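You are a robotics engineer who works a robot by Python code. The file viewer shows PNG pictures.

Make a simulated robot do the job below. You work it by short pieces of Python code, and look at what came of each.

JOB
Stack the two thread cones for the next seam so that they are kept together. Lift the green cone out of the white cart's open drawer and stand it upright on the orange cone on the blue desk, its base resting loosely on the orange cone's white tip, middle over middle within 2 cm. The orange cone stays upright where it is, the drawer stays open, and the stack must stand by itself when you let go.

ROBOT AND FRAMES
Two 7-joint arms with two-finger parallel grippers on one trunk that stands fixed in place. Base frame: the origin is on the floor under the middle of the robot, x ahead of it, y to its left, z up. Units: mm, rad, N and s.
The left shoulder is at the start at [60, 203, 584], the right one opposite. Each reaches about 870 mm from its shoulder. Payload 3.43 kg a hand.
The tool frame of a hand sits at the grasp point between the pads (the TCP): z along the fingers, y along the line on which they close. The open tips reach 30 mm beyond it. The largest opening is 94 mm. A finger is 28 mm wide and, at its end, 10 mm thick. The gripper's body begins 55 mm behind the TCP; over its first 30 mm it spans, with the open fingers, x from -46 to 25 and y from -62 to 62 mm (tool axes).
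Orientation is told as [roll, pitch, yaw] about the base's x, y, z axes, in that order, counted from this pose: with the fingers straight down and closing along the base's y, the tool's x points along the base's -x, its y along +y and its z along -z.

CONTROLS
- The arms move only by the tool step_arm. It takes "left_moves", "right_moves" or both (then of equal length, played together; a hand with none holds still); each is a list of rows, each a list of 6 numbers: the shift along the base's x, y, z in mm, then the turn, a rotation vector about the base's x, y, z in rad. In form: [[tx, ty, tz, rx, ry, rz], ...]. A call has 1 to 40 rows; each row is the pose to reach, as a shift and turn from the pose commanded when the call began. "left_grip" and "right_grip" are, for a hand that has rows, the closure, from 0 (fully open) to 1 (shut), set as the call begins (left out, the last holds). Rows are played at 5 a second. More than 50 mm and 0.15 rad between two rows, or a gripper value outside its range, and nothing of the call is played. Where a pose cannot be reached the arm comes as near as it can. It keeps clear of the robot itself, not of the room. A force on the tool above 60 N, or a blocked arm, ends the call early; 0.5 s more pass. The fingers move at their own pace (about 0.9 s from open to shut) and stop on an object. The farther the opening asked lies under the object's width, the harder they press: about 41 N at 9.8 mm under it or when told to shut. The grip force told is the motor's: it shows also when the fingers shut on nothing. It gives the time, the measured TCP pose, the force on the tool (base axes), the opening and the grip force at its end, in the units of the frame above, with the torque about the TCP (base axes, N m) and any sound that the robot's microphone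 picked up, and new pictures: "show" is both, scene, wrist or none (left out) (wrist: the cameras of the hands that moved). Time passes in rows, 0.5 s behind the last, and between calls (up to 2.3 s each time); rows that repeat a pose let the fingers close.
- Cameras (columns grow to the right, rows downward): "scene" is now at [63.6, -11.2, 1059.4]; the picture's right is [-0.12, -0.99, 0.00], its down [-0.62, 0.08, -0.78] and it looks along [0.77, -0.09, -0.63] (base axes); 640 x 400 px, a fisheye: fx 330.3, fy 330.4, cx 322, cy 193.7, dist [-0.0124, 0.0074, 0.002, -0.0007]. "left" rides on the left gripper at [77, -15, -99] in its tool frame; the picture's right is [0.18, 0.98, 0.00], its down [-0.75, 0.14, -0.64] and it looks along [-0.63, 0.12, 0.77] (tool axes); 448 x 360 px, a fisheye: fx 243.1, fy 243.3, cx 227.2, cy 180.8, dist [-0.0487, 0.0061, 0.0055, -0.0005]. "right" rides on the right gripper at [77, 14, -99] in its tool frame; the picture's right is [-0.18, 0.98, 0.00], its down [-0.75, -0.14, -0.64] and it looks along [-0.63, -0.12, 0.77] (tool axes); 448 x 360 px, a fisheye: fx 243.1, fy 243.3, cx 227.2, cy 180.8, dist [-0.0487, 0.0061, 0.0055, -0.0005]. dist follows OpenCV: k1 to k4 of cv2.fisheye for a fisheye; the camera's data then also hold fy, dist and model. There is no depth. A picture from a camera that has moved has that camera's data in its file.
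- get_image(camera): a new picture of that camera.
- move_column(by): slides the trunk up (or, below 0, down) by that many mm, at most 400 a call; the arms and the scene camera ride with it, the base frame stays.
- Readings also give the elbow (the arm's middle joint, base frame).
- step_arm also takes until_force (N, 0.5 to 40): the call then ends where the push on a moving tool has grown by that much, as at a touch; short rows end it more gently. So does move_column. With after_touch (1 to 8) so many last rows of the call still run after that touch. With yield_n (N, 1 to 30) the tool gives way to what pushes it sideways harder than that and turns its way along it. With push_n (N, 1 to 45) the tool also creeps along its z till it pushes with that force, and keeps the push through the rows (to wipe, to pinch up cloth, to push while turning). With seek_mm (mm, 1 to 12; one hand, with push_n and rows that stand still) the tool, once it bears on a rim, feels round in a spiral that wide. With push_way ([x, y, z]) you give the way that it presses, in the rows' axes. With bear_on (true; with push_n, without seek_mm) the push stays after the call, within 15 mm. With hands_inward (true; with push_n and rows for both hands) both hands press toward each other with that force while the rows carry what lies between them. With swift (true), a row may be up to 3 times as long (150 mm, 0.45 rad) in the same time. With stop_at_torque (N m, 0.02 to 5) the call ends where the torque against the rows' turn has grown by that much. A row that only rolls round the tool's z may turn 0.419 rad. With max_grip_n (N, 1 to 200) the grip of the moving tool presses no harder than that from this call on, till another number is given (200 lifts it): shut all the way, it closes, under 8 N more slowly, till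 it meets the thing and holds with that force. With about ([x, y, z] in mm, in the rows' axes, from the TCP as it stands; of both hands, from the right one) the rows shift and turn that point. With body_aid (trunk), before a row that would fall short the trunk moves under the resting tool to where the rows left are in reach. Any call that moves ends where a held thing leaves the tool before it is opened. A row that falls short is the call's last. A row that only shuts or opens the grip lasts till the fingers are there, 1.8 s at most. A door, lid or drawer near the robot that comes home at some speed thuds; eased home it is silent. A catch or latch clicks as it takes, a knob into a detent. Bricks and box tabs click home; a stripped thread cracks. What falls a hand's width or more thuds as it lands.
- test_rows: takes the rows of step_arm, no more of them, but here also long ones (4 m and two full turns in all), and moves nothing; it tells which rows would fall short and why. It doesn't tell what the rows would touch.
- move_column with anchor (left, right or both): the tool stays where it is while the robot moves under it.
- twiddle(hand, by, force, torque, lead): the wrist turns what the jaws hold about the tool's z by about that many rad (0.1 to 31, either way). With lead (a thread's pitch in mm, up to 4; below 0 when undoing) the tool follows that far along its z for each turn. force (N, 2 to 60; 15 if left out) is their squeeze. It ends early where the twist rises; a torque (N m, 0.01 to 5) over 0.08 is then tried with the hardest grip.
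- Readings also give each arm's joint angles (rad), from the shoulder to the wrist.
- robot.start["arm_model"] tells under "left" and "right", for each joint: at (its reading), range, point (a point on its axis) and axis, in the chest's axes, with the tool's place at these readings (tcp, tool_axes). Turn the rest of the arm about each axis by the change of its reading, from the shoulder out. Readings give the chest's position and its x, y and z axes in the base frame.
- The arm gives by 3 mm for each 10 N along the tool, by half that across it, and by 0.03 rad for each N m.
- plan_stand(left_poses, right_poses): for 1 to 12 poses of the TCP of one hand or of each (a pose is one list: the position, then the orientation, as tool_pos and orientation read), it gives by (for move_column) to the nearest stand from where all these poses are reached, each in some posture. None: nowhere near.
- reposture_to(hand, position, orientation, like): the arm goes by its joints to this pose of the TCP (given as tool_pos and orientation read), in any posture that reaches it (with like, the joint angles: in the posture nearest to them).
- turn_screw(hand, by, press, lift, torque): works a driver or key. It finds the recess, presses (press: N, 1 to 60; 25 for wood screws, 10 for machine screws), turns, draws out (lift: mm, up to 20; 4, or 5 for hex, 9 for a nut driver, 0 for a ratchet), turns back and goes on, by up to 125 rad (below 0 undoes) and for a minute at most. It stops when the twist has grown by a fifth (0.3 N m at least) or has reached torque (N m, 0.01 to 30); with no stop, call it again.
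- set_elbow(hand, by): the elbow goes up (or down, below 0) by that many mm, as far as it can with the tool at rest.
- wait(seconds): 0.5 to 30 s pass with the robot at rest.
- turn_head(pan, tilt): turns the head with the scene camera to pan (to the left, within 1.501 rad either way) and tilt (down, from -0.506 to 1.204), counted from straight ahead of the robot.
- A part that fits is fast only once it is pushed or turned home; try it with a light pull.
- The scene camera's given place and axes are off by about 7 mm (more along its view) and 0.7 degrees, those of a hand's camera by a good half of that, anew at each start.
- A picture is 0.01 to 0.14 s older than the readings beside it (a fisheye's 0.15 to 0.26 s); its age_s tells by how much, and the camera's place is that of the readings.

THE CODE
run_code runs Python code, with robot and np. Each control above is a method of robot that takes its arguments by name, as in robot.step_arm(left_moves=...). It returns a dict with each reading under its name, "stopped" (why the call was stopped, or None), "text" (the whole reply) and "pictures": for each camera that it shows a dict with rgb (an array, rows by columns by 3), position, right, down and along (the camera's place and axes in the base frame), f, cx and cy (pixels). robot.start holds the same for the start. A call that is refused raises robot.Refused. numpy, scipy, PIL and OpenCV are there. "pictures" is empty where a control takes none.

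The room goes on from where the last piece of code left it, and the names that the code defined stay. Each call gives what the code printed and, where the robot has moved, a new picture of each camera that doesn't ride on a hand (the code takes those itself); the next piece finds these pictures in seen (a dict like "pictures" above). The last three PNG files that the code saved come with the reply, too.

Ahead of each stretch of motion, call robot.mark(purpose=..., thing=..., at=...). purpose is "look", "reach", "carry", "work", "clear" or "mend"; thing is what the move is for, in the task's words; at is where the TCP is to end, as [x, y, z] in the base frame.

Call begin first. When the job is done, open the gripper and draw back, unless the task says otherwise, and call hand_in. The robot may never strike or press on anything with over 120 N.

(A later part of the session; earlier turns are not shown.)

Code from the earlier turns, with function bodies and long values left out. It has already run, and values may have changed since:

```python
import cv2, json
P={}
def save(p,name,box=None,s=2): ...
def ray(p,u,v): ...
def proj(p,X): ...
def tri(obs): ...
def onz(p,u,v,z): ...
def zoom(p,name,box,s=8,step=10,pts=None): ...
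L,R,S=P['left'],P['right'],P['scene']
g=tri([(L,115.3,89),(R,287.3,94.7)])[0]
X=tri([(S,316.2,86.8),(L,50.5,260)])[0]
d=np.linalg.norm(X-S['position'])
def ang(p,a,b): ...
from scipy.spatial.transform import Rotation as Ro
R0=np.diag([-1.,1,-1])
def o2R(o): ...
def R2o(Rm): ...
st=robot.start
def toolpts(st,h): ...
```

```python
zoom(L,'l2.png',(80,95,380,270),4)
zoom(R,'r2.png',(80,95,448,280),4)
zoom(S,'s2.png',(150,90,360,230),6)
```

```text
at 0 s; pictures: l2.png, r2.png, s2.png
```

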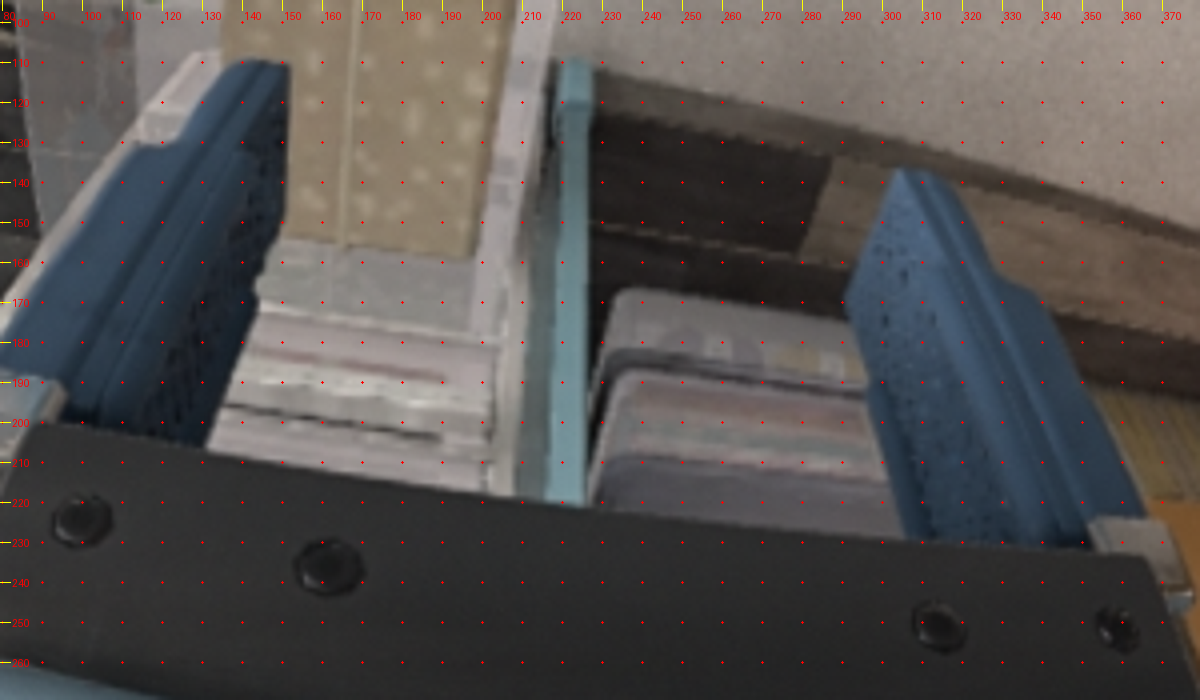

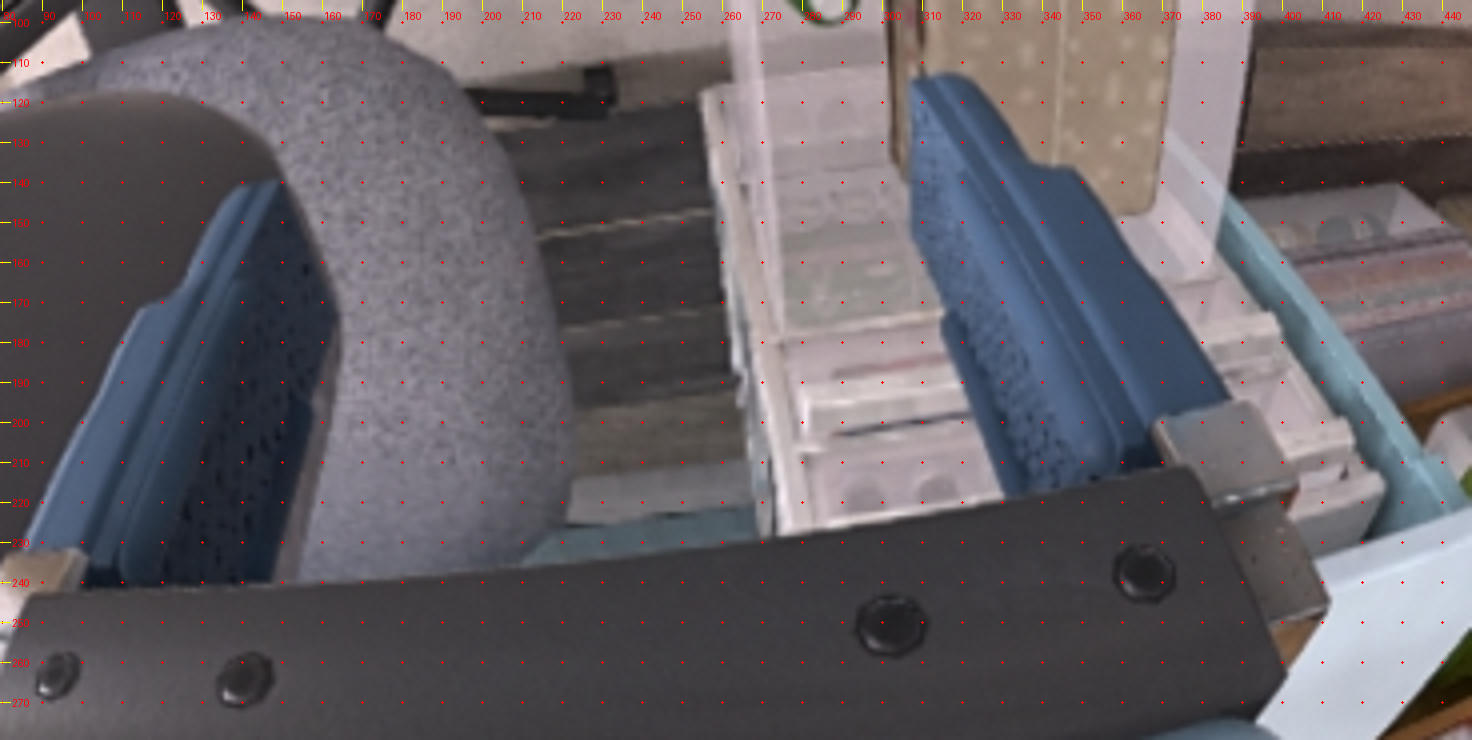

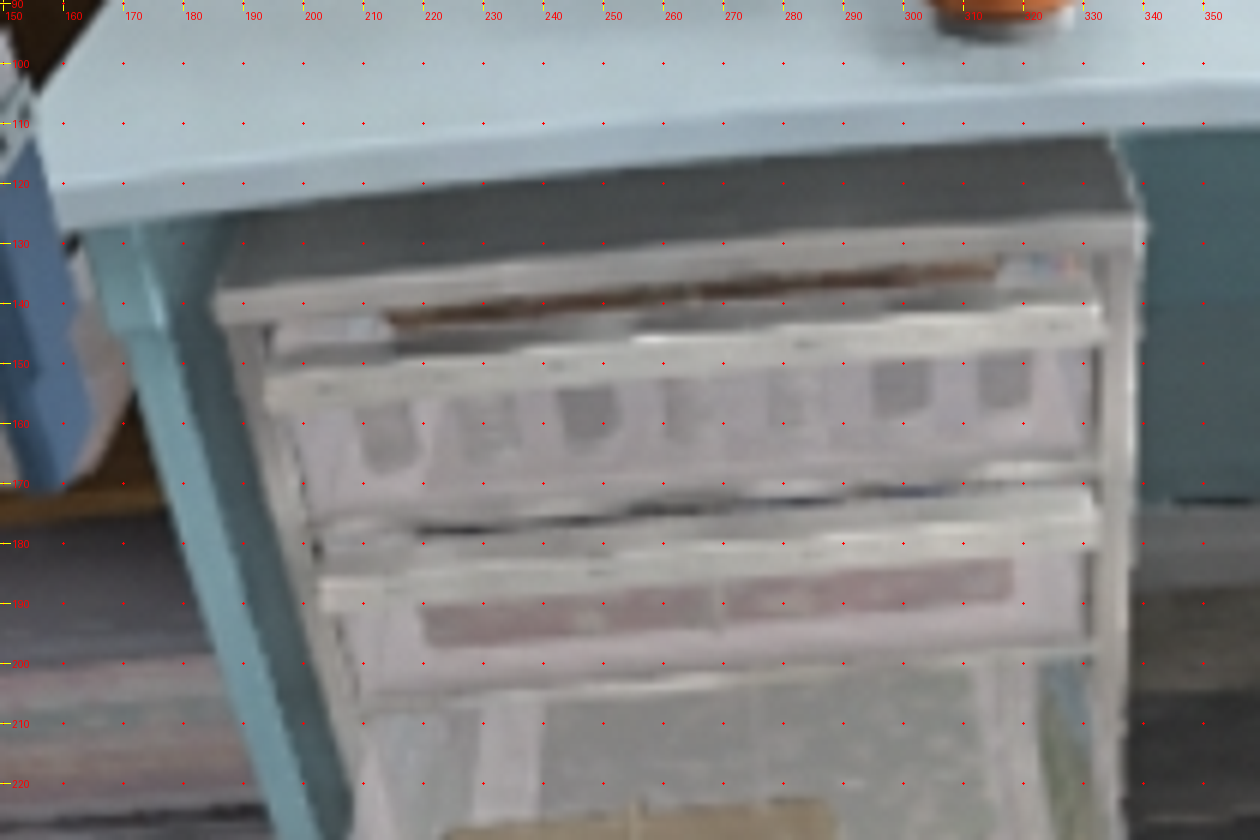

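```python
from scipy.optimize import least_squares
for c in P: P[c]['name']=c
def corr(p,e):
    B=np.stack([p['right'],p['down'],p['along']],1)
    U,_,Vt=np.linalg.svd(B);B=U@Vt
    q=dict(p); q['position']=np.array(p['position'])+B@e[:3]
    B2=B@Ro.from_rotvec(e[3:]).as_matrix()
    q['right'],q['down'],q['along']=B2.T
    return q
W={
'gtip':[(L,115.3,89),(R,287.3,94.7)],
'lipRi':[(L,83,80),(R,266.5,88),(S,346.5,269.7)],
'lipRo':[(L,83,72),(R,265.7,79),(S,348,277)],
'lipLi':[(L,219.5,91),(R,394,81.5),(S,201,282)],
'lipLo':[(L,220.5,82),(R,394,74),(S,200,289)],
'd1':[(L,198.5,115.5),(S,224,264.5),(R,369.5,107)],
'd2':[(L,186,100.5),(S,237.5,274.5),(R,359.5,95)],
'd3':[(L,157.5,144),(S,275.5,241.5)],
'd4':[(L,183,124.5),(S,238.7,254.5),(R,357.3,117)],
'd5':[(L,159,96.5),(S,265,273.5),(R,336,94)],
'd6':[(L,157.7,110.5),(S,265,262),(R,336,107.5)],
'fabFL':[(L,197.5,159),(R,367.5,148),(S,223,228)],
'c1':[(L,92,39.7),(R,192.3,56),(S,404,345.3)],
'c2':[(L,41.3,44.5),(R,123.5,75),(S,480,327)],
'c3':[(R,229.5,116),(S,360.3,282.5)],
'otip':[(S,315.8,44.3),(L,35,302.8)],
'osh':[(S,316,53),(L,38.8,294.3)],
'otb':[(S,316.2,86.8),(L,50.5,260)],
'dr2R':[(S,332,175),(R,281,197)],
'dr2L':[(S,202.5,186),(R,399.5,176),(L,201.5,197)],
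}
def T(stt,h,pt): return np.array(stt[h+'_tool_pos'])+o2R(stt[h+'_orientation'])@np.array(pt)
# tool features: (hand, state, cam, key, sign, u, v)
TF=[('left',st,L,'b',-1,100,224.5),('left',st,L,'a',-1,161.7,236),('left',st,L,'a',1,314,251),('left',st,L,'b',1,359,252),
('right',st,R,'b',-1,93.7,263.3),('right',st,R,'a',-1,140.6,264.3),('right',st,R,'a',1,302.3,250.7),('right',st,R,'b',1,365.3,237.7),
('right',st,S,'b',1,410.7,88.3),('right',st,S,'a',1,424.5,88),('right',st,S,'a',-1,457,89),('right',st,S,'b',-1,469,89.6),
('left',st,S,'b',1,71.7,122),('left',st,S,'a',1,82.3,119),('left',st,S,'a',-1,111.4,113.3),('left',st,S,'b',-1,124.2,111),
('left',st,L,'n',-1,152,110.5),('left',st,L,'n',1,304,136.5),('left',st,L,'f',1,290.5,169),
('right',st,R,'n',-1,149.5,139.5),('right',st,R,'n',1,307.5,114),('right',st,R,'f',-1,164.5,173),('right',st,R,'f',1,307,153),
('right',st,S,'n',1,391.5,153.3),('right',st,S,'n',-1,456.8,150),('right',st,S,'f',-1,448.5,141.5),
('left',st,S,'n',1,95,179.7),('left',st,S,'f',1,101.7,168),('left',st,S,'n',-1,154.5,171.8)]
cams=['scene','left','right']
def BA(W,TF,verbose=True):
    keys=list(W)
    x0=np.concatenate([np.zeros(18),[25,20,38,-70,12,-12,30],np.zeros(6)]+[tri(W[k])[0] for k in keys])
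    def res(x,lab=False):
        E={c:x[6*i:6*i+6]*np.array([1,1,1,.001,.001,.001]) for i,c in enumerate(cams)}
        cache={}
        def C(p):
            if id(p) not in cache: cache[id(p)]=corr(p,E[p['name']])
            return cache[id(p)]
        sx,a,b,sz,nx,fx,tz=x[18:25]; dh={'left':x[25:28],'right':x[28:31]}
        r=[];out=[]
        for h,s_,p,k,sg,u,v in TF:
            w=s_[h+'_grip_width']/2
            pt={'a':[sx,sg*a,sz],'b':[sx,sg*b,sz],'n':[nx,sg*w,tz],'f':[fx,sg*w,tz]}[k]
            X=T(s_,h,pt)+(dh[h] if p['name']!=h else 0)
            e=proj(C(p),X)-[u,v]; r+=list(e/(1.0 if k in'ab' else 1.5)); out.append((h,p['name'],k,sg,e.round(1)))
        for i,k in enumerate(keys):
            X=x[31+3*i:34+3*i]
            for p,u,v in W[k]:
                e=proj(C(p),X)-[u,v]; r+=list(e/.7); out.append((k,p['name'],e.round(1)))
        r=np.array(r); r=np.sign(r)*np.sqrt(2*4*(np.sqrt(1+r**2/4)-1))
        pr=np.concatenate([x[0:6]/[4,4,6,7,7,7],x[6:12]/[2.5,2.5,3.5,4.5,4.5,4.5],x[12:18]/[2.5,2.5,3.5,4.5,4.5,4.5],[(tz-30)/1.5,(nx+fx)/2],x[25:31]/1.0])
        if lab: return E,out
        return np.concatenate([r,pr])
    s=least_squares(res,x0)
    E,out=res(s.x,True)
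    cov=np.linalg.inv(s.jac.T@s.jac);sd=np.sqrt(np.diag(cov))
    X={k:s.x[31+3*i:34+3*i] for i,k in enumerate(keys)}
    if verbose:
        print('cost',s.cost)
        for c in cams: print(c,E[c].round(4))
        print(s.x[18:31].round(1))
        for i,k in enumerate(keys): print(k,X[k].round(1),sd[31+3*i:34+3*i].round(1))
        for o in out:
            if np.abs(o[-1]).max()>1.5: print(o)
    return E,X
E,X=BA(W,TF)
```

```text
cost 18.96016574387258
scene [ 4.4212e+00  1.2973e+00  9.3194e+00 -7.2000e-03  1.1900e-02  6.9000e-03]
left [ 1.1633e+00  1.9952e+00  8.1570e-01 -1.8000e-03  2.4000e-03 -1.2000e-03]
right [-2.0944e+00 -6.1770e-01  3.2571e+00 -1.3000e-03 -4.0000e-04 -1.4000e-03]
[ 24.1  21.7  39.5 -64.   13.9 -13.1  29.2  -0.1  -0.5  -0.7  -0.2   0.3
  -0.1]
gtip [575.5 -76.4 369.1] [3.3 1.9 6.1]
lipRi [ 525.  -136.5  444.1] [2.7 1.6 4.6]
lipRo [ 503.6 -135.8  444.1] [2.6 1.5 4.6]
lipLi [524.  204.2 444. ] [2.8 2.  4.8]
lipLo [502.7 202.9 444.9] [2.6 1.9 4.7]
d1 [620.1 165.  387.8] [3.7 2.1 5.8]
d2 [582.4 127.4 388.9] [3.3 1.8 5.4]
d3 [801.8  32.9 267.4] [ 9.1  2.5 11.7]
d4 [652.7 126.9 385.8] [4.  2.  5.8]
d5 [579.6  56.  386.9] [3.3 1.7 5.4]
d6 [618.7  55.6 387.2] [3.6 1.7 5.5]
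fabFL [762.4 179.4 383.5] [5.5 2.5 6.7]
c1 [ 483.7 -352.8   22.7] [ 4.3  4.7 12.9]
c2 [ 480.  -649.2   29.5] [ 4.9  9.7 15.3]
c3 [ 768.1 -259.9   27.6] [11.5  4.5 20.1]
otip [774.8 -99.3 884.8] [5.1 2.3 2.5]
osh [ 779.1 -100.2  863.5] [5.2 2.3 2.6]
otb [772.4 -99.4 783.6] [5.4 2.3 3.1]
dr2R [ 756.7 -137.1  546.4] [7.9 1.8 7.2]
dr2L [749.4 202.5 549.6] [4.6 2.2 4.5]
('right', 'right', 'n', 1, array([-1.6,  0.2]))
('right', 'scene', 'f', -1, array([-0.9, -1.7]))
at 0 s; pictures: none, as the robot has not moved
```

```python
del W['d3']
E,X=BA(W,TF,False)
def CC(p): return corr(p,E[p['name']])
Sc,Lc,Rc=CC(S),CC(L),CC(R)
print({k:X[k].round(1) for k in('gtip','otip','lipRi')})
print('fabric right edge',onz(Sc,287.5,223,386),onz(Sc,293.5,273,386),onz(Lc,135.5,85,386),onz(Rc,311,88,386))
print('fabric bottom',onz(Rc,301,88,255),onz(Sc,296,306,255))
print('side wall top',onz(Sc,336,222,440),onz(Sc,342,250,440),onz(Lc,89.5,150,440),onz(Lc,83.5,90,440),onz(Rc,270.5,115,440),onz(Rc,274.5,160,440),onz(Rc,267.5,90,440))
print('drawer bottom front', tri([(Sc,342.5,312),(Rc,258.5,69.5),(Lc,111,63.5)]),tri([(Sc,219,321.5),(Rc,366,66.5),(Lc,220.5,73.5)]))
print('green base',[(z,onz(Sc,318,293.5,z)) for z in (255,265,275)])
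for z in (760,770): print('desk edge',onz(Sc,316,104,z),onz(Sc,160,121,z),onz(Sc,230,111,z),onz(Lc,45,238.5,z),onz(Lc,30,233.5,z), 'obase',onz(Sc,316.7,92.3,z))
print('chair bracket',tri([(Sc,486.5,285.5),(Rc,115,77)]))
def cone_pts(c,prof,n=40):
    a=np.linspace(0,2*np.pi,n,endpoint=False)
    return np.concatenate([np.stack([c[0]+r*np.cos(a),c[1]+r*np.sin(a),np.full(n,c[2]+h)],1) for h,r in prof])
prof=[(0,27),(14,32),(97,23),(106,14),(116,10)]
oc=[775,-99.5,769]
zoom(S,'s.png',(285,30,350,110),12,100,proj(Sc,cone_pts(oc,prof)))
zoom(L,'l.png',(15,235,80,315),12,100,proj(Lc,cone_pts(oc,prof)))
zoom(S,'s2.png',(370,60,640,300),4,20)
```

```text
{'gtip': array([575.5, -76.4, 369.1]), 'otip': array([774.3, -99.2, 884.9]), 'lipRi': array([ 525. , -136.5,  444. ])}
fabric right edge [757.8 -10.8 386. ] [575.5 -14.6 386. ] [554.4 -10.2 386. ] [556.4 -16.  386. ]
fabric bottom [601.4  -8.7 255. ] [557.4 -11.7 255. ]
side wall top [ 689.2 -139.6  440. ] [ 589.8 -138.   440. ] [ 739.2 -140.8  440. ] [ 554.5 -138.9  440. ] [ 594.2 -134.2  440. ] [ 725.  -134.9  440. ] [ 530.9 -134.3  440. ]
drawer bottom front (array([ 524.2, -136.1,  263. ]), [6.6, 3.2, 6.3]) (array([524.8, 205.5, 272.8]), [10.4, 9.5, 3.8])
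green base [(255, array([592.1, -77.8, 255. ])), (265, array([585.6, -77. , 265. ])), (275, array([579. , -76.3, 275. ]))]
desk edge [731.9 -93.9 760. ] [723.8 256.6 760. ] [730.9  94.2 760. ] [ 726.9 -103.6  760. ] [ 727.5 -148.2  760. ] obase [ 801.2 -103.8  760. ]
desk edge [709.2 -91.2 770. ] [701.4 247.2 770. ] [708.3  90.4 770. ] [708.2 -89.1 770. ] [ 708.7 -131.4  770. ] obase [ 776.2 -100.8  770. ]
chair bracket (array([ 421.1, -471. ,  430.6]), [1.4, 1.4])
at 0 s; pictures: s.png, l.png, s2.png
```

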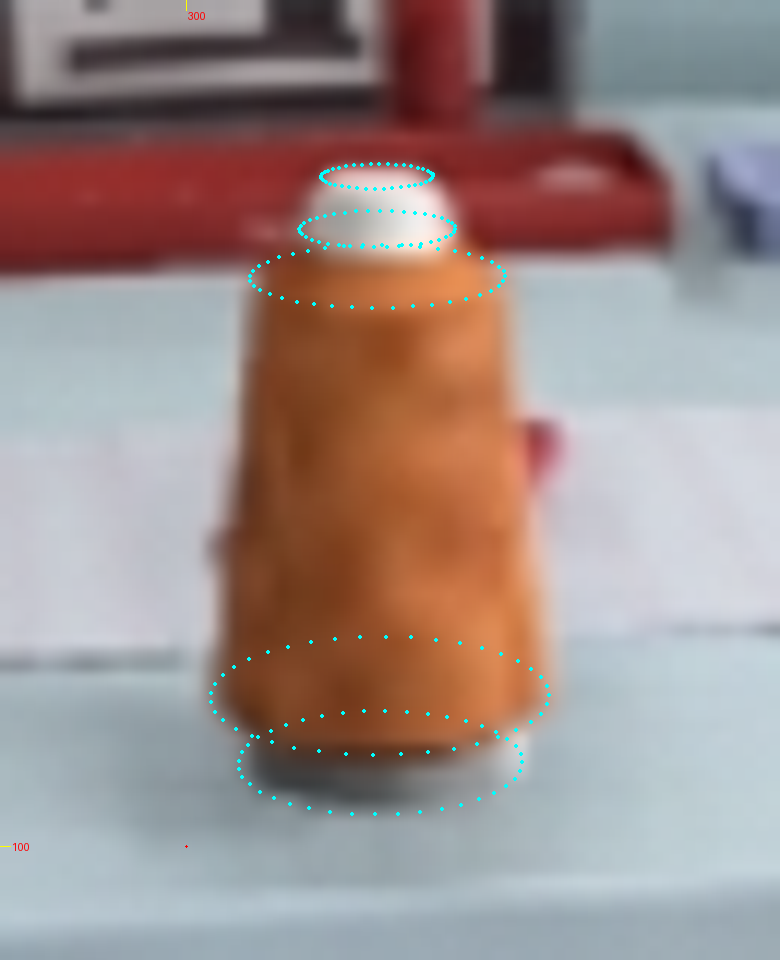

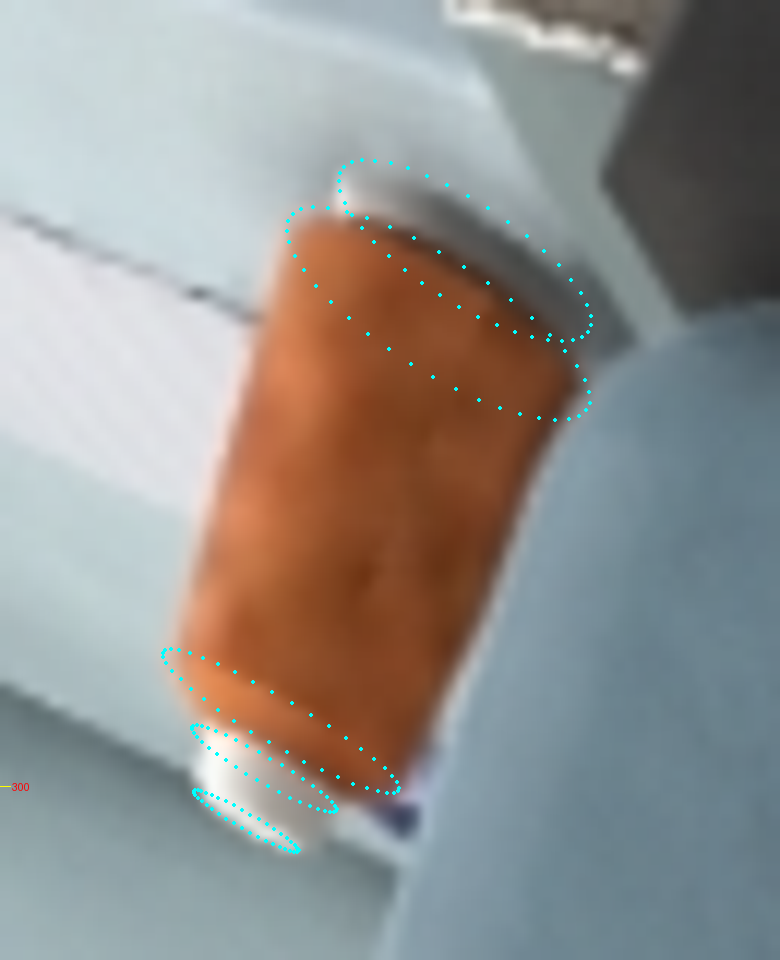

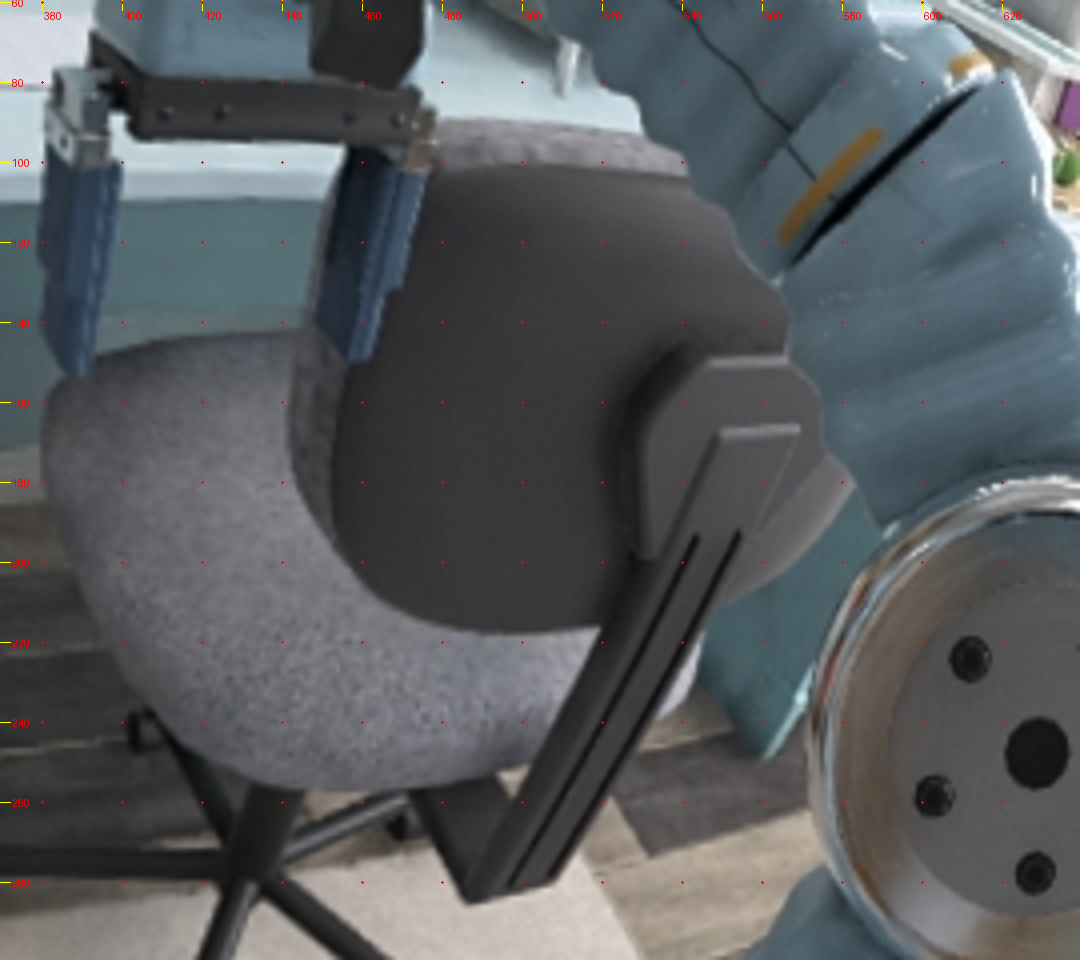

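```python
def Rtool(pitch,yaw,roll=0):
    # pitch: forward tilt from straight down (deg); roll about heading; yaw about z
    return Ro.from_euler('xyz',np.radians([roll,-pitch,yaw])).as_matrix()@R0
for a in (0,30,45,55,65,89):
    try:
        r=robot.plan_stand(right_poses=[[775,-99,975 if a<80 else 945]+list(R2o(Rtool(a,8)))]); print(a,r['text'])
    except robot.Refused as e: print(a,e)
# chair back: visual hull from scene and right cameras
from matplotlib.path import Path
```

```text
0 by: None
30 by: None
45 by: None
55 by: None
65 by: None
89 by: 100.0
Traceback (most recent call last):
  File "code10", line 10, in <module>
    from matplotlib.path import Path
ModuleNotFoundError: No module named 'matplotlib'
at 0 s; pictures: scene
```

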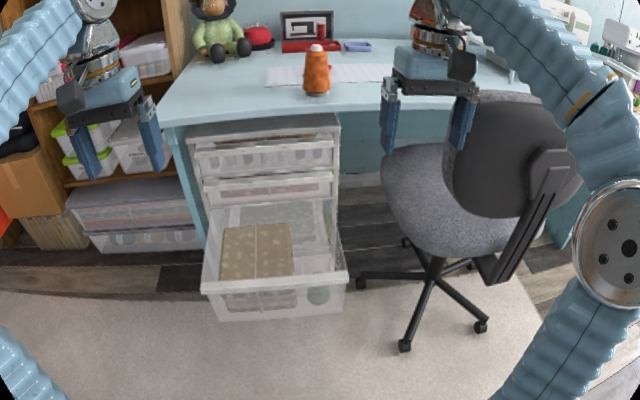

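```python
def inpoly(poly,uv,shape=(1000,1000)):
    m=np.zeros(shape,np.uint8); cv2.fillPoly(m,[np.array(poly,np.int32)+200],1)
    q=np.clip(np.round(uv).astype(int)+200,0,999); return m[q[:,1],q[:,0]]>0
G=np.stack(np.meshgrid(np.arange(350,600,10),np.arange(-700,-150,10),np.arange(520,1000,10),indexing='ij'),-1).reshape(-1,3).astype(float)
ps=[(455,100),(477,89),(530,92),(560,115),(578,160),(570,205),(520,217),(480,216),(458,203),(443,175),(443,130)]
pr=[(-40,175),(0,165),(40,140),(85,122),(115,117),(135,122),(150,138),(165,175),(160,210),(152,250),(120,320),(20,275),(-40,260)]
m=inpoly(ps,proj(Sc,G))&inpoly(pr,proj(Rc,G))
H=G[m]
for z in range(560,940,40):
    h=H[(H[:,2]==z)]
    if len(h): print(z,'max y',h[h[:,1].argmax()],'min x',h[h[:,0].argmin()])
AM=st['arm_model']
def fk(h,q,chest=np.array([1.8,.2,588.3])):
    m=AM[h];Rm=np.eye(3);t=np.zeros(3);pts=[]
    for i in range(7):
        p=np.array(m['point'][i]);a=np.array(m['axis'][i]);a=a/np.linalg.norm(a)
        pts.append(Rm@p+t+chest)
        Ri=Ro.from_rotvec(a*(q[i]-m['at'][i])).as_matrix()
        t=t+Rm@(p-Ri@p);Rm=Rm@Ri
    return Rm@np.array(m['tcp'])+t+chest,Rm@np.array(m['tool_axes']).T,np.array(pts)
def ik(h,p,Rm,q0,chest=np.array([1.8,.2,588.3])):
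    lo,hi=np.array(AM[h]['range']).T
    def f(q):
        a,b,_=fk(h,q,chest); return np.concatenate([a-p,200*Ro.from_matrix(b@Rm.T).as_rotvec(),1.0*(q-q0)])
    s=least_squares(f,np.clip(q0,lo+.02,hi-.02),bounds=(lo+.01,hi-.01)); return s.x,np.linalg.norm(s.fun[:6])
print(fk('left',AM['left']['at'])[0])
def rowto(p0,R0_,p,Rm): return list(np.array(p,float)-p0)+list(Ro.from_matrix(Rm@R0_.T).as_rotvec())
pl=np.array(st['left_tool_pos']);Rl=o2R(st['left_orientation']);pr_=np.array(st['right_tool_pos']);Rr=o2R(st['right_orientation'])
Rg=Rtool(-10,0,-5); print(Rg.round(2))
r=robot.test_rows(left_moves=[rowto(pl,Rl,[575,-70,520],Rg),rowto(pl,Rl,[581,-74,365],Rg)]); print(r)
```

```text
560 max y [ 590. -420.  560.] min x [ 520. -700.  560.]
600 max y [ 550. -390.  600.] min x [ 480. -620.  600.]
640 max y [ 500. -360.  640.] min x [ 450. -640.  640.]
680 max y [ 470. -330.  680.] min x [ 440. -630.  680.]
720 max y [ 450. -310.  720.] min x [ 420. -480.  720.]
760 max y [ 430. -290.  760.] min x [ 410. -460.  760.]
800 max y [ 410. -270.  800.] min x [ 400. -520.  800.]
840 max y [ 400. -250.  840.] min x [ 390. -470.  840.]
880 max y [ 380. -230.  880.] min x [ 370. -410.  880.]
920 max y [ 370. -210.  920.] min x [ 360. -290.  920.]
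[422.8 202.9 858.5]
[[-0.98 -0.02 -0.17]
 [ 0.    1.   -0.09]
 [ 0.17 -0.09 -0.98]]
{'stopped': None, 'text': 'every row is in reach', 'every row is in reach': '', 'pictures': {}}
at 0 s; pictures: scene
```

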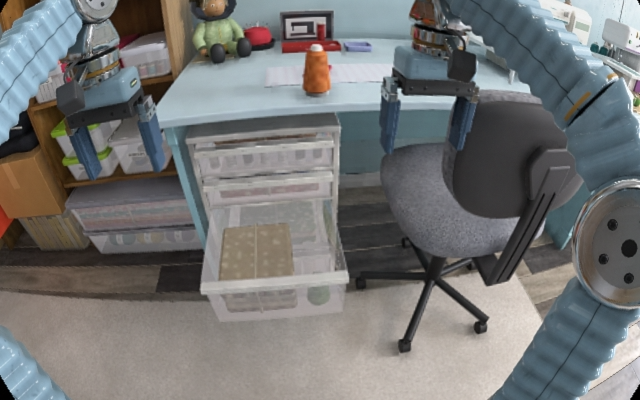

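```python
ql0=np.array(AM['left']['at']);qr0=np.array(AM['right']['at'])
for a in (85,90,100):
  for z in (925,950):
    Rm=Rtool(a,8)
    r=robot.test_rows(right_moves=[rowto(pr_,Rr,[560,-100,900],Rtool(70,8)),rowto(pr_,Rr,[775,-99,z],Rm)]); 
    q,e=ik('right',np.array([775,-99,z]),Rm,qr0)
    print(a,z,r['text'],q.round(2),round(e,1),fk('right',q)[2][3].round())
for yaw in (-22,):
    print(robot.plan_stand(left_poses=[[775,-99,945]+list(R2o(Rtool(89.5,yaw)))])['text'])
print(robot.plan_stand(left_poses=[[581,-74,365]+list(R2o(Rg))])['text'])
print(robot.plan_stand(right_poses=[[581,-74,365]+list(R2o(Rg))])['text'])
print(robot.plan_stand(left_poses=[[581,-74,365]+list(R2o(Rg))],right_poses=[[775,-99,945]+list(R2o(Rtool(89.5,8)))])['text'])
for dz in (0,100):
    ch=np.array([1.8,.2,588.3+dz])
    for h,q0 in (('left',ql0),('right',qr0)):
        q,e=ik(h,np.array([581,-74,365]),Rg,q0,ch); print(dz,h,q.round(2),round(e,1),fk(h,q,ch)[2][[3,5]].round())
```

```text
85 925 every row is in reach [-0.44  0.64 -0.17  0.87 -0.72  0.29  0.47] 0.0 [ 275. -201.  855.]
85 950 every row is in reach [-0.39  0.69 -0.05  0.71 -0.68  0.4   0.36] 0.0 [ 287. -199.  845.]
90 925 every row is in reach [-0.59  0.65 -0.48  0.96 -0.52  0.09  0.45] 0.0 [ 264. -181.  863.]
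90 950 every row is in reach [-0.48  0.66 -0.25  0.83 -0.68  0.22  0.49] 0.0 [ 275. -194.  855.]
100 925 every row is in reach [-0.66  0.67 -0.62  1.09 -0.02 -0.21  0.04] 0.0 [ 260. -170.  864.]
100 950 every row is in reach [ 0.01  0.7   0.74  0.99 -2.27  0.41  1.44] 0.1 [ 303. -266.  822.]
by: 100.0
by: 0.0
by: 0.0
by: 100.0
0 left [-0.35  1.27  0.11  1.01 -0.3   1.16  0.6 ] 0.0 [[377. 113. 690.]
 [616. -56. 566.]]
0 right [-0.23  1.08  0.01  1.27 -0.43  1.12  0.51] 0.0 [[ 372. -179.  731.]
 [ 616.  -56.  566.]]
100 left [-0.31  1.46  0.1   0.91 -0.33  1.05  0.57] 0.0 [[389. 102. 723.]
 [616. -56. 566.]]
100 right [-0.18  1.28 -0.01  1.2  -0.46  0.99  0.52] 0.0 [[ 394. -168.  766.]
 [ 616.  -56.  566.]]
at 0 s; pictures: scene
```

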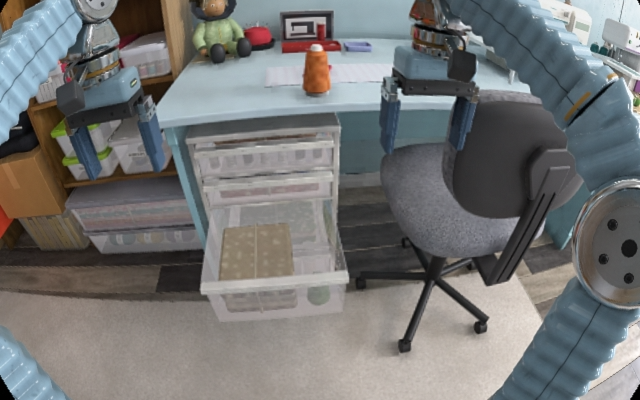

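```python
def track(h,q,poses,n=8):
    p0,Ra,_=fk(h,q);Q=[q];emax=0
    for p,Rm in poses:
        rv=Ro.from_matrix(Rm@Ra.T).as_rotvec()
        for s in np.linspace(0,1,n+1)[1:]:
            q,e=ik(h,p0+(np.array(p)-p0)*s,Ro.from_rotvec(rv*s).as_matrix()@Ra,q);Q.append(q);emax=max(emax,e)
        p0,Ra=np.array(p,float),Rm
    return np.array(Q),emax
def Rz(d): return Ro.from_euler('z',d,degrees=True).as_matrix()
Qg,e=track('left',ql0,[([585,-70,500],Rg),([581,-74,365],Rg)]);qg=Qg[-1]
def handover(c,yawR,tilt,dy=-90,hR=43,hL=73,pit=83):
    # c: right TCP (on the cone's axis); tilt: (roll about heading, pitch up) of the whole
    A=Rz(yawR)@Ro.from_euler('xy',[tilt[0],-tilt[1]],degrees=True).as_matrix()
    Rr_=A@Rtool(pit,0); Rl_=A@Rz(dy)@Rg
    tip=np.array(c)+A[:,2]*(hL-hR)
    return (tip-30*Rl_[:,2],Rl_),(np.array(c,float),Rr_)
for c,yr,tl,dy in [((540,40,700),30,(-15,0),-90),((560,60,720),28,(-25,0),-90),((560,80,700),30,(-25,-10),-90),((580,40,760),25,(-45,0),-90),((540,40,700),30,(-15,0),-45),((540,40,700),45,(-10,0),-90)]:
    (a,Ra),(b,Rb)=handover(c,yr,tl,dy)
    Ql,el=track('left',qg,[([585,-70,560],Rg),(a,Ra)],4)
    Qr,er=track('right',qr0,[(b-Rb[:,2]*90,Rb),(b,Rb)],6)
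    Qp,ep=track('right',Qr[-1],[([660,-80,940],Rtool(83,10)),([775,-99,935],Rtool(83,10))],6)
    print(c,yr,tl,dy,'\n L',Ql[-1].round(2),round(el,1),'\n Rpre',Qr[6].round(2),fk('right',Qr[6])[2][[3,5]].round().tolist(),'\n R',Qr[-1].round(2),round(er,1),'\n P',Qp[-1].round(2),round(ep,1))
    r=robot.test_rows(left_moves=[rowto(pl,Rl,a,Ra)]*2,right_moves=[rowto(pr_,Rr,b-Rb[:,2]*90,Rb),rowto(pr_,Rr,b,Rb)]);print(r['text'])
```

```text
(540, 40, 700) 30 (-15, 0) -90 
 L [-0.31  0.64  0.35  0.9  -0.38  1.79 -0.49] 0.0 
 Rpre [ 0.03  0.06  0.64  2.47 -2.85  0.69  2.35] [[110.0, -300.0, 912.0], [282.0, -98.0, 735.0]] 
 R [-0.04  0.36  0.59  2.21 -2.82  0.72  2.17] 0.2 
 P [-0.11  0.72  0.63  0.76 -1.27  0.54  0.52] 0.0
every row is in reach
(560, 60, 720) 28 (-25, 0) -90 
 L [-0.19  0.57  0.4   0.92 -0.3   1.68 -0.61] 0.0 
 Rpre [-0.41  0.12  0.28  2.36 -2.66  0.71  2.04] [[126.0, -281.0, 914.0], [294.0, -64.0, 753.0]] 
 R [-0.39  0.37  0.26  2.09 -2.71  0.69  2.01] 0.0 
 P [-0.19  0.69  0.42  0.76 -1.09  0.49  0.47] 0.0
every row is in reach
(560, 80, 700) 30 (-25, -10) -90 
 L [-0.09  0.64  0.42  0.84 -0.21  1.78 -0.61] 0.0 
 Rpre [-0.39  0.14  0.34  2.25 -2.32  0.51  1.72] [[130.0, -278.0, 914.0], [308.0, -48.0, 783.0]] 
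 R [-0.37  0.4   0.32  2.01 -2.42  0.53  1.72] 0.0 
 P [-0.17  0.7   0.47  0.76 -1.13  0.5   0.49] 0.0
every row is in reach
(580, 40, 760) 25 (-45, 0) -90 
 L [-0.    0.49  0.52  1.02 -0.09  1.43 -0.75] 0.0 
 Rpre [-0.45  0.09  0.25  2.27 -2.49  0.69  1.54] [[116.0, -284.0, 915.0], [304.0, -61.0, 785.0]] 
 R [-0.42  0.33  0.23  2.   -2.57  0.65  1.54] 0.0 
 P [-0.17  0.69  0.46  0.76 -1.12  0.5   0.48] 0.0
every row is in reach
(540, 40, 700) 30 (-15, 0) -45 
 L [-0.29  0.6   0.24  0.94 -0.18  1.71  0.22] 0.0 
 Rpre [ 0.03  0.06  0.64  2.47 -2.85  0.69  2.35] [[110.0, -300.0, 912.0], [282.0, -98.0, 735.0]] 
 R [-0.04  0.36  0.59  2.21 -2.82  0.72  2.17] 0.2 
 P [-0.11  0.72  0.63  0.76 -1.27  0.54  0.52] 0.0
every row is in reach
(540, 40, 700) 45 (-10, 0) -90 
 L [-0.38  0.7   0.27  0.8  -0.39  1.87 -0.24] 0.0 
 Rpre [-0.85  0.03 -0.54  2.39 -0.7  -0.59  0.04] [[102.0, -301.0, 913.0], [329.0, -163.0, 735.0]] 
 R [-0.84  0.33 -0.5   2.16 -0.63 -0.66  0.11] 0.1 
 P [-0.57  0.7  -0.52  0.76  0.08  0.36 -0.1 ] 0.0
every row is in reach
at 0 s; pictures: scene
```

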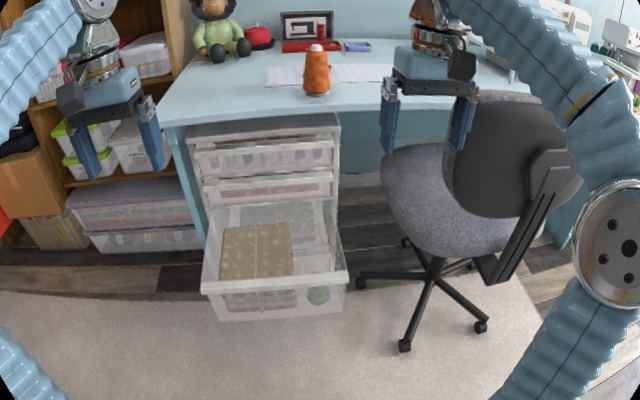

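```python
from scipy.interpolate import PchipInterpolator
from scipy.spatial.transform import Slerp
CMD={'left':(pl.copy(),Rl.copy()),'right':(pr_.copy(),Rr.copy())}
def dense(h,wps,start=None):
    p0,Ra=start or CMD[h]
    ps=np.array([p0]+[w[0] for w in wps],float);Rs=Ro.from_matrix(np.array([Ra]+[w[1] for w in wps]))
    d=np.maximum(np.linalg.norm(np.diff(ps,axis=0),axis=1),300*(Rs[1:]*Rs[:-1].inv()).magnitude())+1e-6
    t=np.r_[0,np.cumsum(d)];tt=np.linspace(0,t[-1],400)
    fp=PchipInterpolator(t,ps);fr=Slerp(t,Rs)
    pp=fp(tt);rr=fr(tt)
    s=np.r_[0,np.cumsum(np.maximum(np.linalg.norm(np.diff(pp,axis=0),axis=1),300*(rr[1:]*rr[:-1].inv()).magnitude())+1e-9)]
    def at(u):
        x=np.clip(np.interp(u*s[-1],s,tt),0,t[-1]); return fp(x),fr(x).as_matrix()
    return at,s[-1]
def ease(n,a=.25):
    u=np.arange(1,n+1)/n;v=1/(1-a)
    return np.where(u<a,v*u**2/(2*a),np.where(u>1-a,1-v*(1-u)**2/(2*a),v*(u-a/2)))
def plan(step=36,**W_):
    D={h:dense(h,w) for h,w in W_.items()}
    n=max(2,int(np.ceil(max(d[1] for d in D.values())/step/.75)))
    return {h:[D[h][0](u) for u in ease(n)] for h in D}
def rows(pl_): return {h+'_moves':[[float(x) for x in rowto(*CMD[h],p,Rm)] for p,Rm in v] for h,v in pl_.items()}
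def play(pl_,**kw):
    global last
    r=robot.step_arm(**rows(pl_),**kw); last=r
    for h,v in pl_.items():
        CMD[h]=(np.array(v[-1][0],float),v[-1][1]) if not r['stopped'] else (np.array(r[h+'_tool_pos']),o2R(r[h+'_orientation']))
    print(r['stopped']);print(r['text']);return r
def pic(c):
    p=robot.get_image(camera=c)['pictures'][c];p['name']=c;return p
Rg=Rtool(-11,0,-5)
hov=np.array([582,-73,492.])
p_=plan(left=[([530,30,690],Rtool(-6,0,-3)),(hov,Rg)])
print(len(p_['left']),robot.test_rows(**rows(p_))['text'])
robot.mark(purpose='reach',thing='green cone',at=[582,-74,364])
r1=play(p_,left_grip=1-70/94)
L1=pic('left');S1=pic('scene');R1=pic('right')
save(L1,'l.png');save(R1,'r.png');save(S1,'s.png',(190,100,420,340),4)
```

```text
19 every row is in reach
None
clock: 4.7
left_tool_pos: [578.8, -73.3, 492.4]
left_orientation: [-0.085, 0.193, -0.003]
left_wrist_force: [-0.3, 0.1, 1.3]
left_ft_torque: [0.0, 0.01, 0.0]
left_grip_width: 70.1
left_gripper_force: 0.1
left_joint angles: [-0.415, 1.107, 0.115, 0.937, -0.246, 1.4, 0.599]
left_elbow: [354.3, 116.7, 742.3]
right_tool_pos: [425.5, -203.9, 859.5]
right_orientation: [0.002, 0.002, -0.001]
right_wrist_force: [0.2, -0.2, -0.5]
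right_ft_torque: [-0.02, 0.0, 0.01]
right_grip_width: 94.1
right_gripper_force: 0.0
right_joint angles: [-0.37, 0.192, 0.07, 1.114, -0.358, 1.967, 0.323]
right_elbow: [154.2, -280.1, 910.9]
left joints allow a turn about the tool's z of: [3.84, -2.618]
trunk travel left (down, up): [-139.0, 111.0]
chest position: [2.2, -0.3, 588.3]
chest axes: [[1.0, 0.0, -0.0027], [0.0, 1.0, 0.0009], [0.0027, -0.0009, 1.0]]
head pan, tilt: [-0.122, 0.675]
at 5 s; pictures: scene, l.png, r.png, s.png
```

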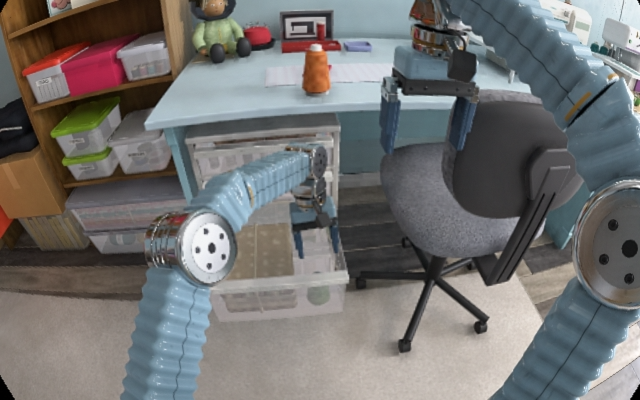

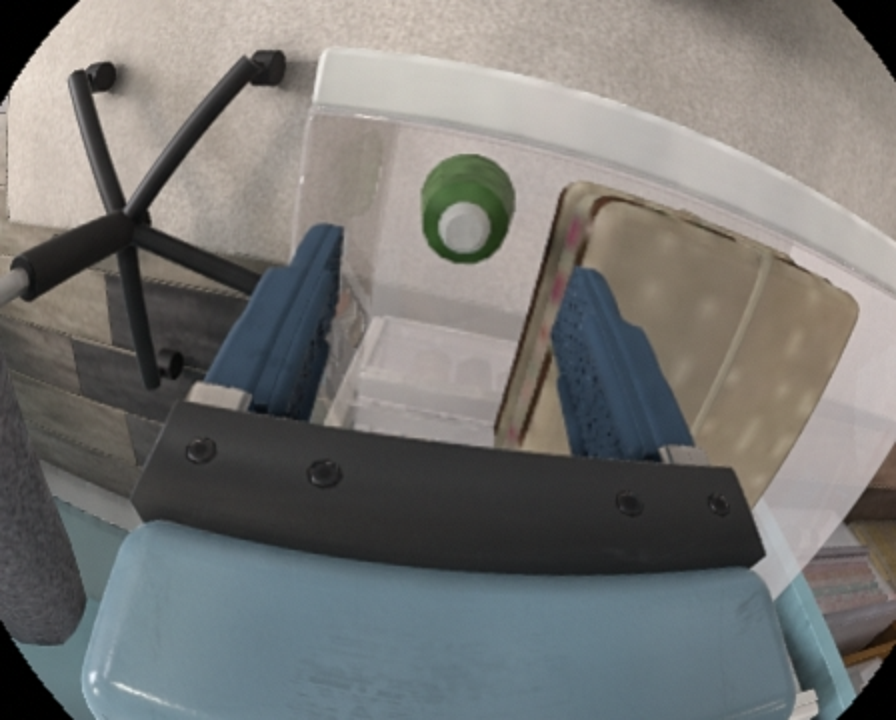

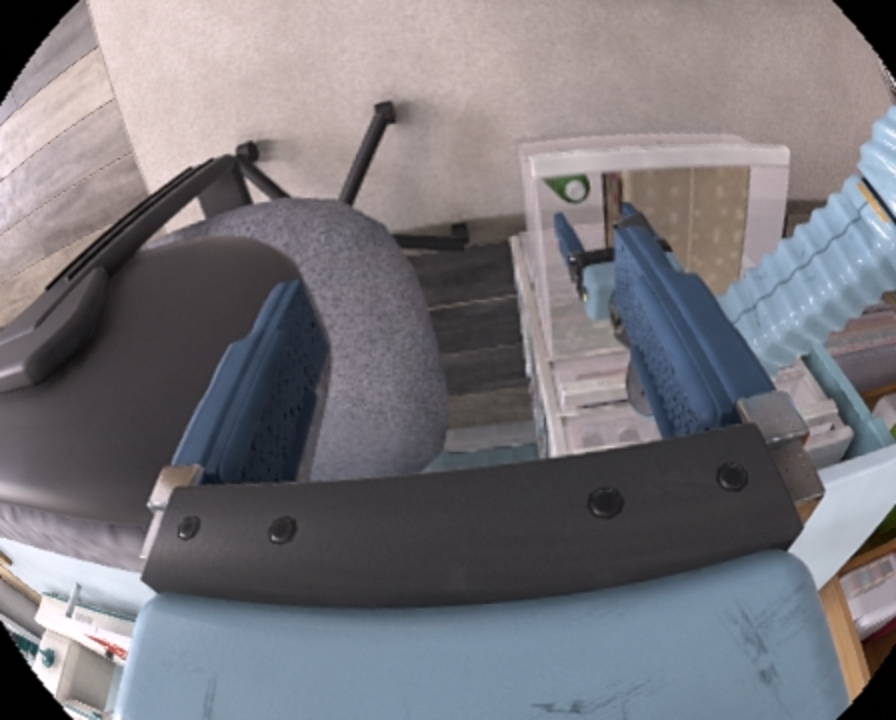

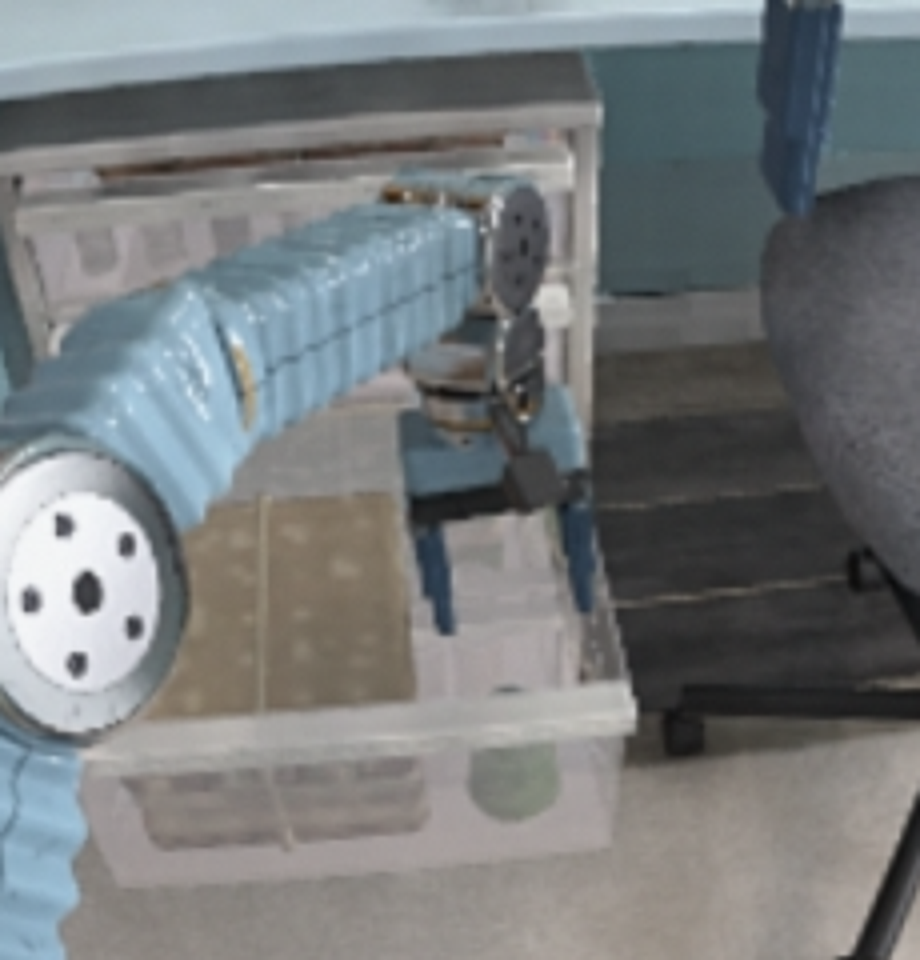

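```python
zoom(L1,'l.png',(140,15,300,145),7)
zoom(L1,'l2.png',(20,15,160,200),6)
print(L1['position'], robot.get_image(camera='left').keys())
```

```text
[521.3 -79.2 605.5] dict_keys(['stopped', 'text', 'taken', 'pictures'])
at 5 s; pictures: l.png, l2.png
```

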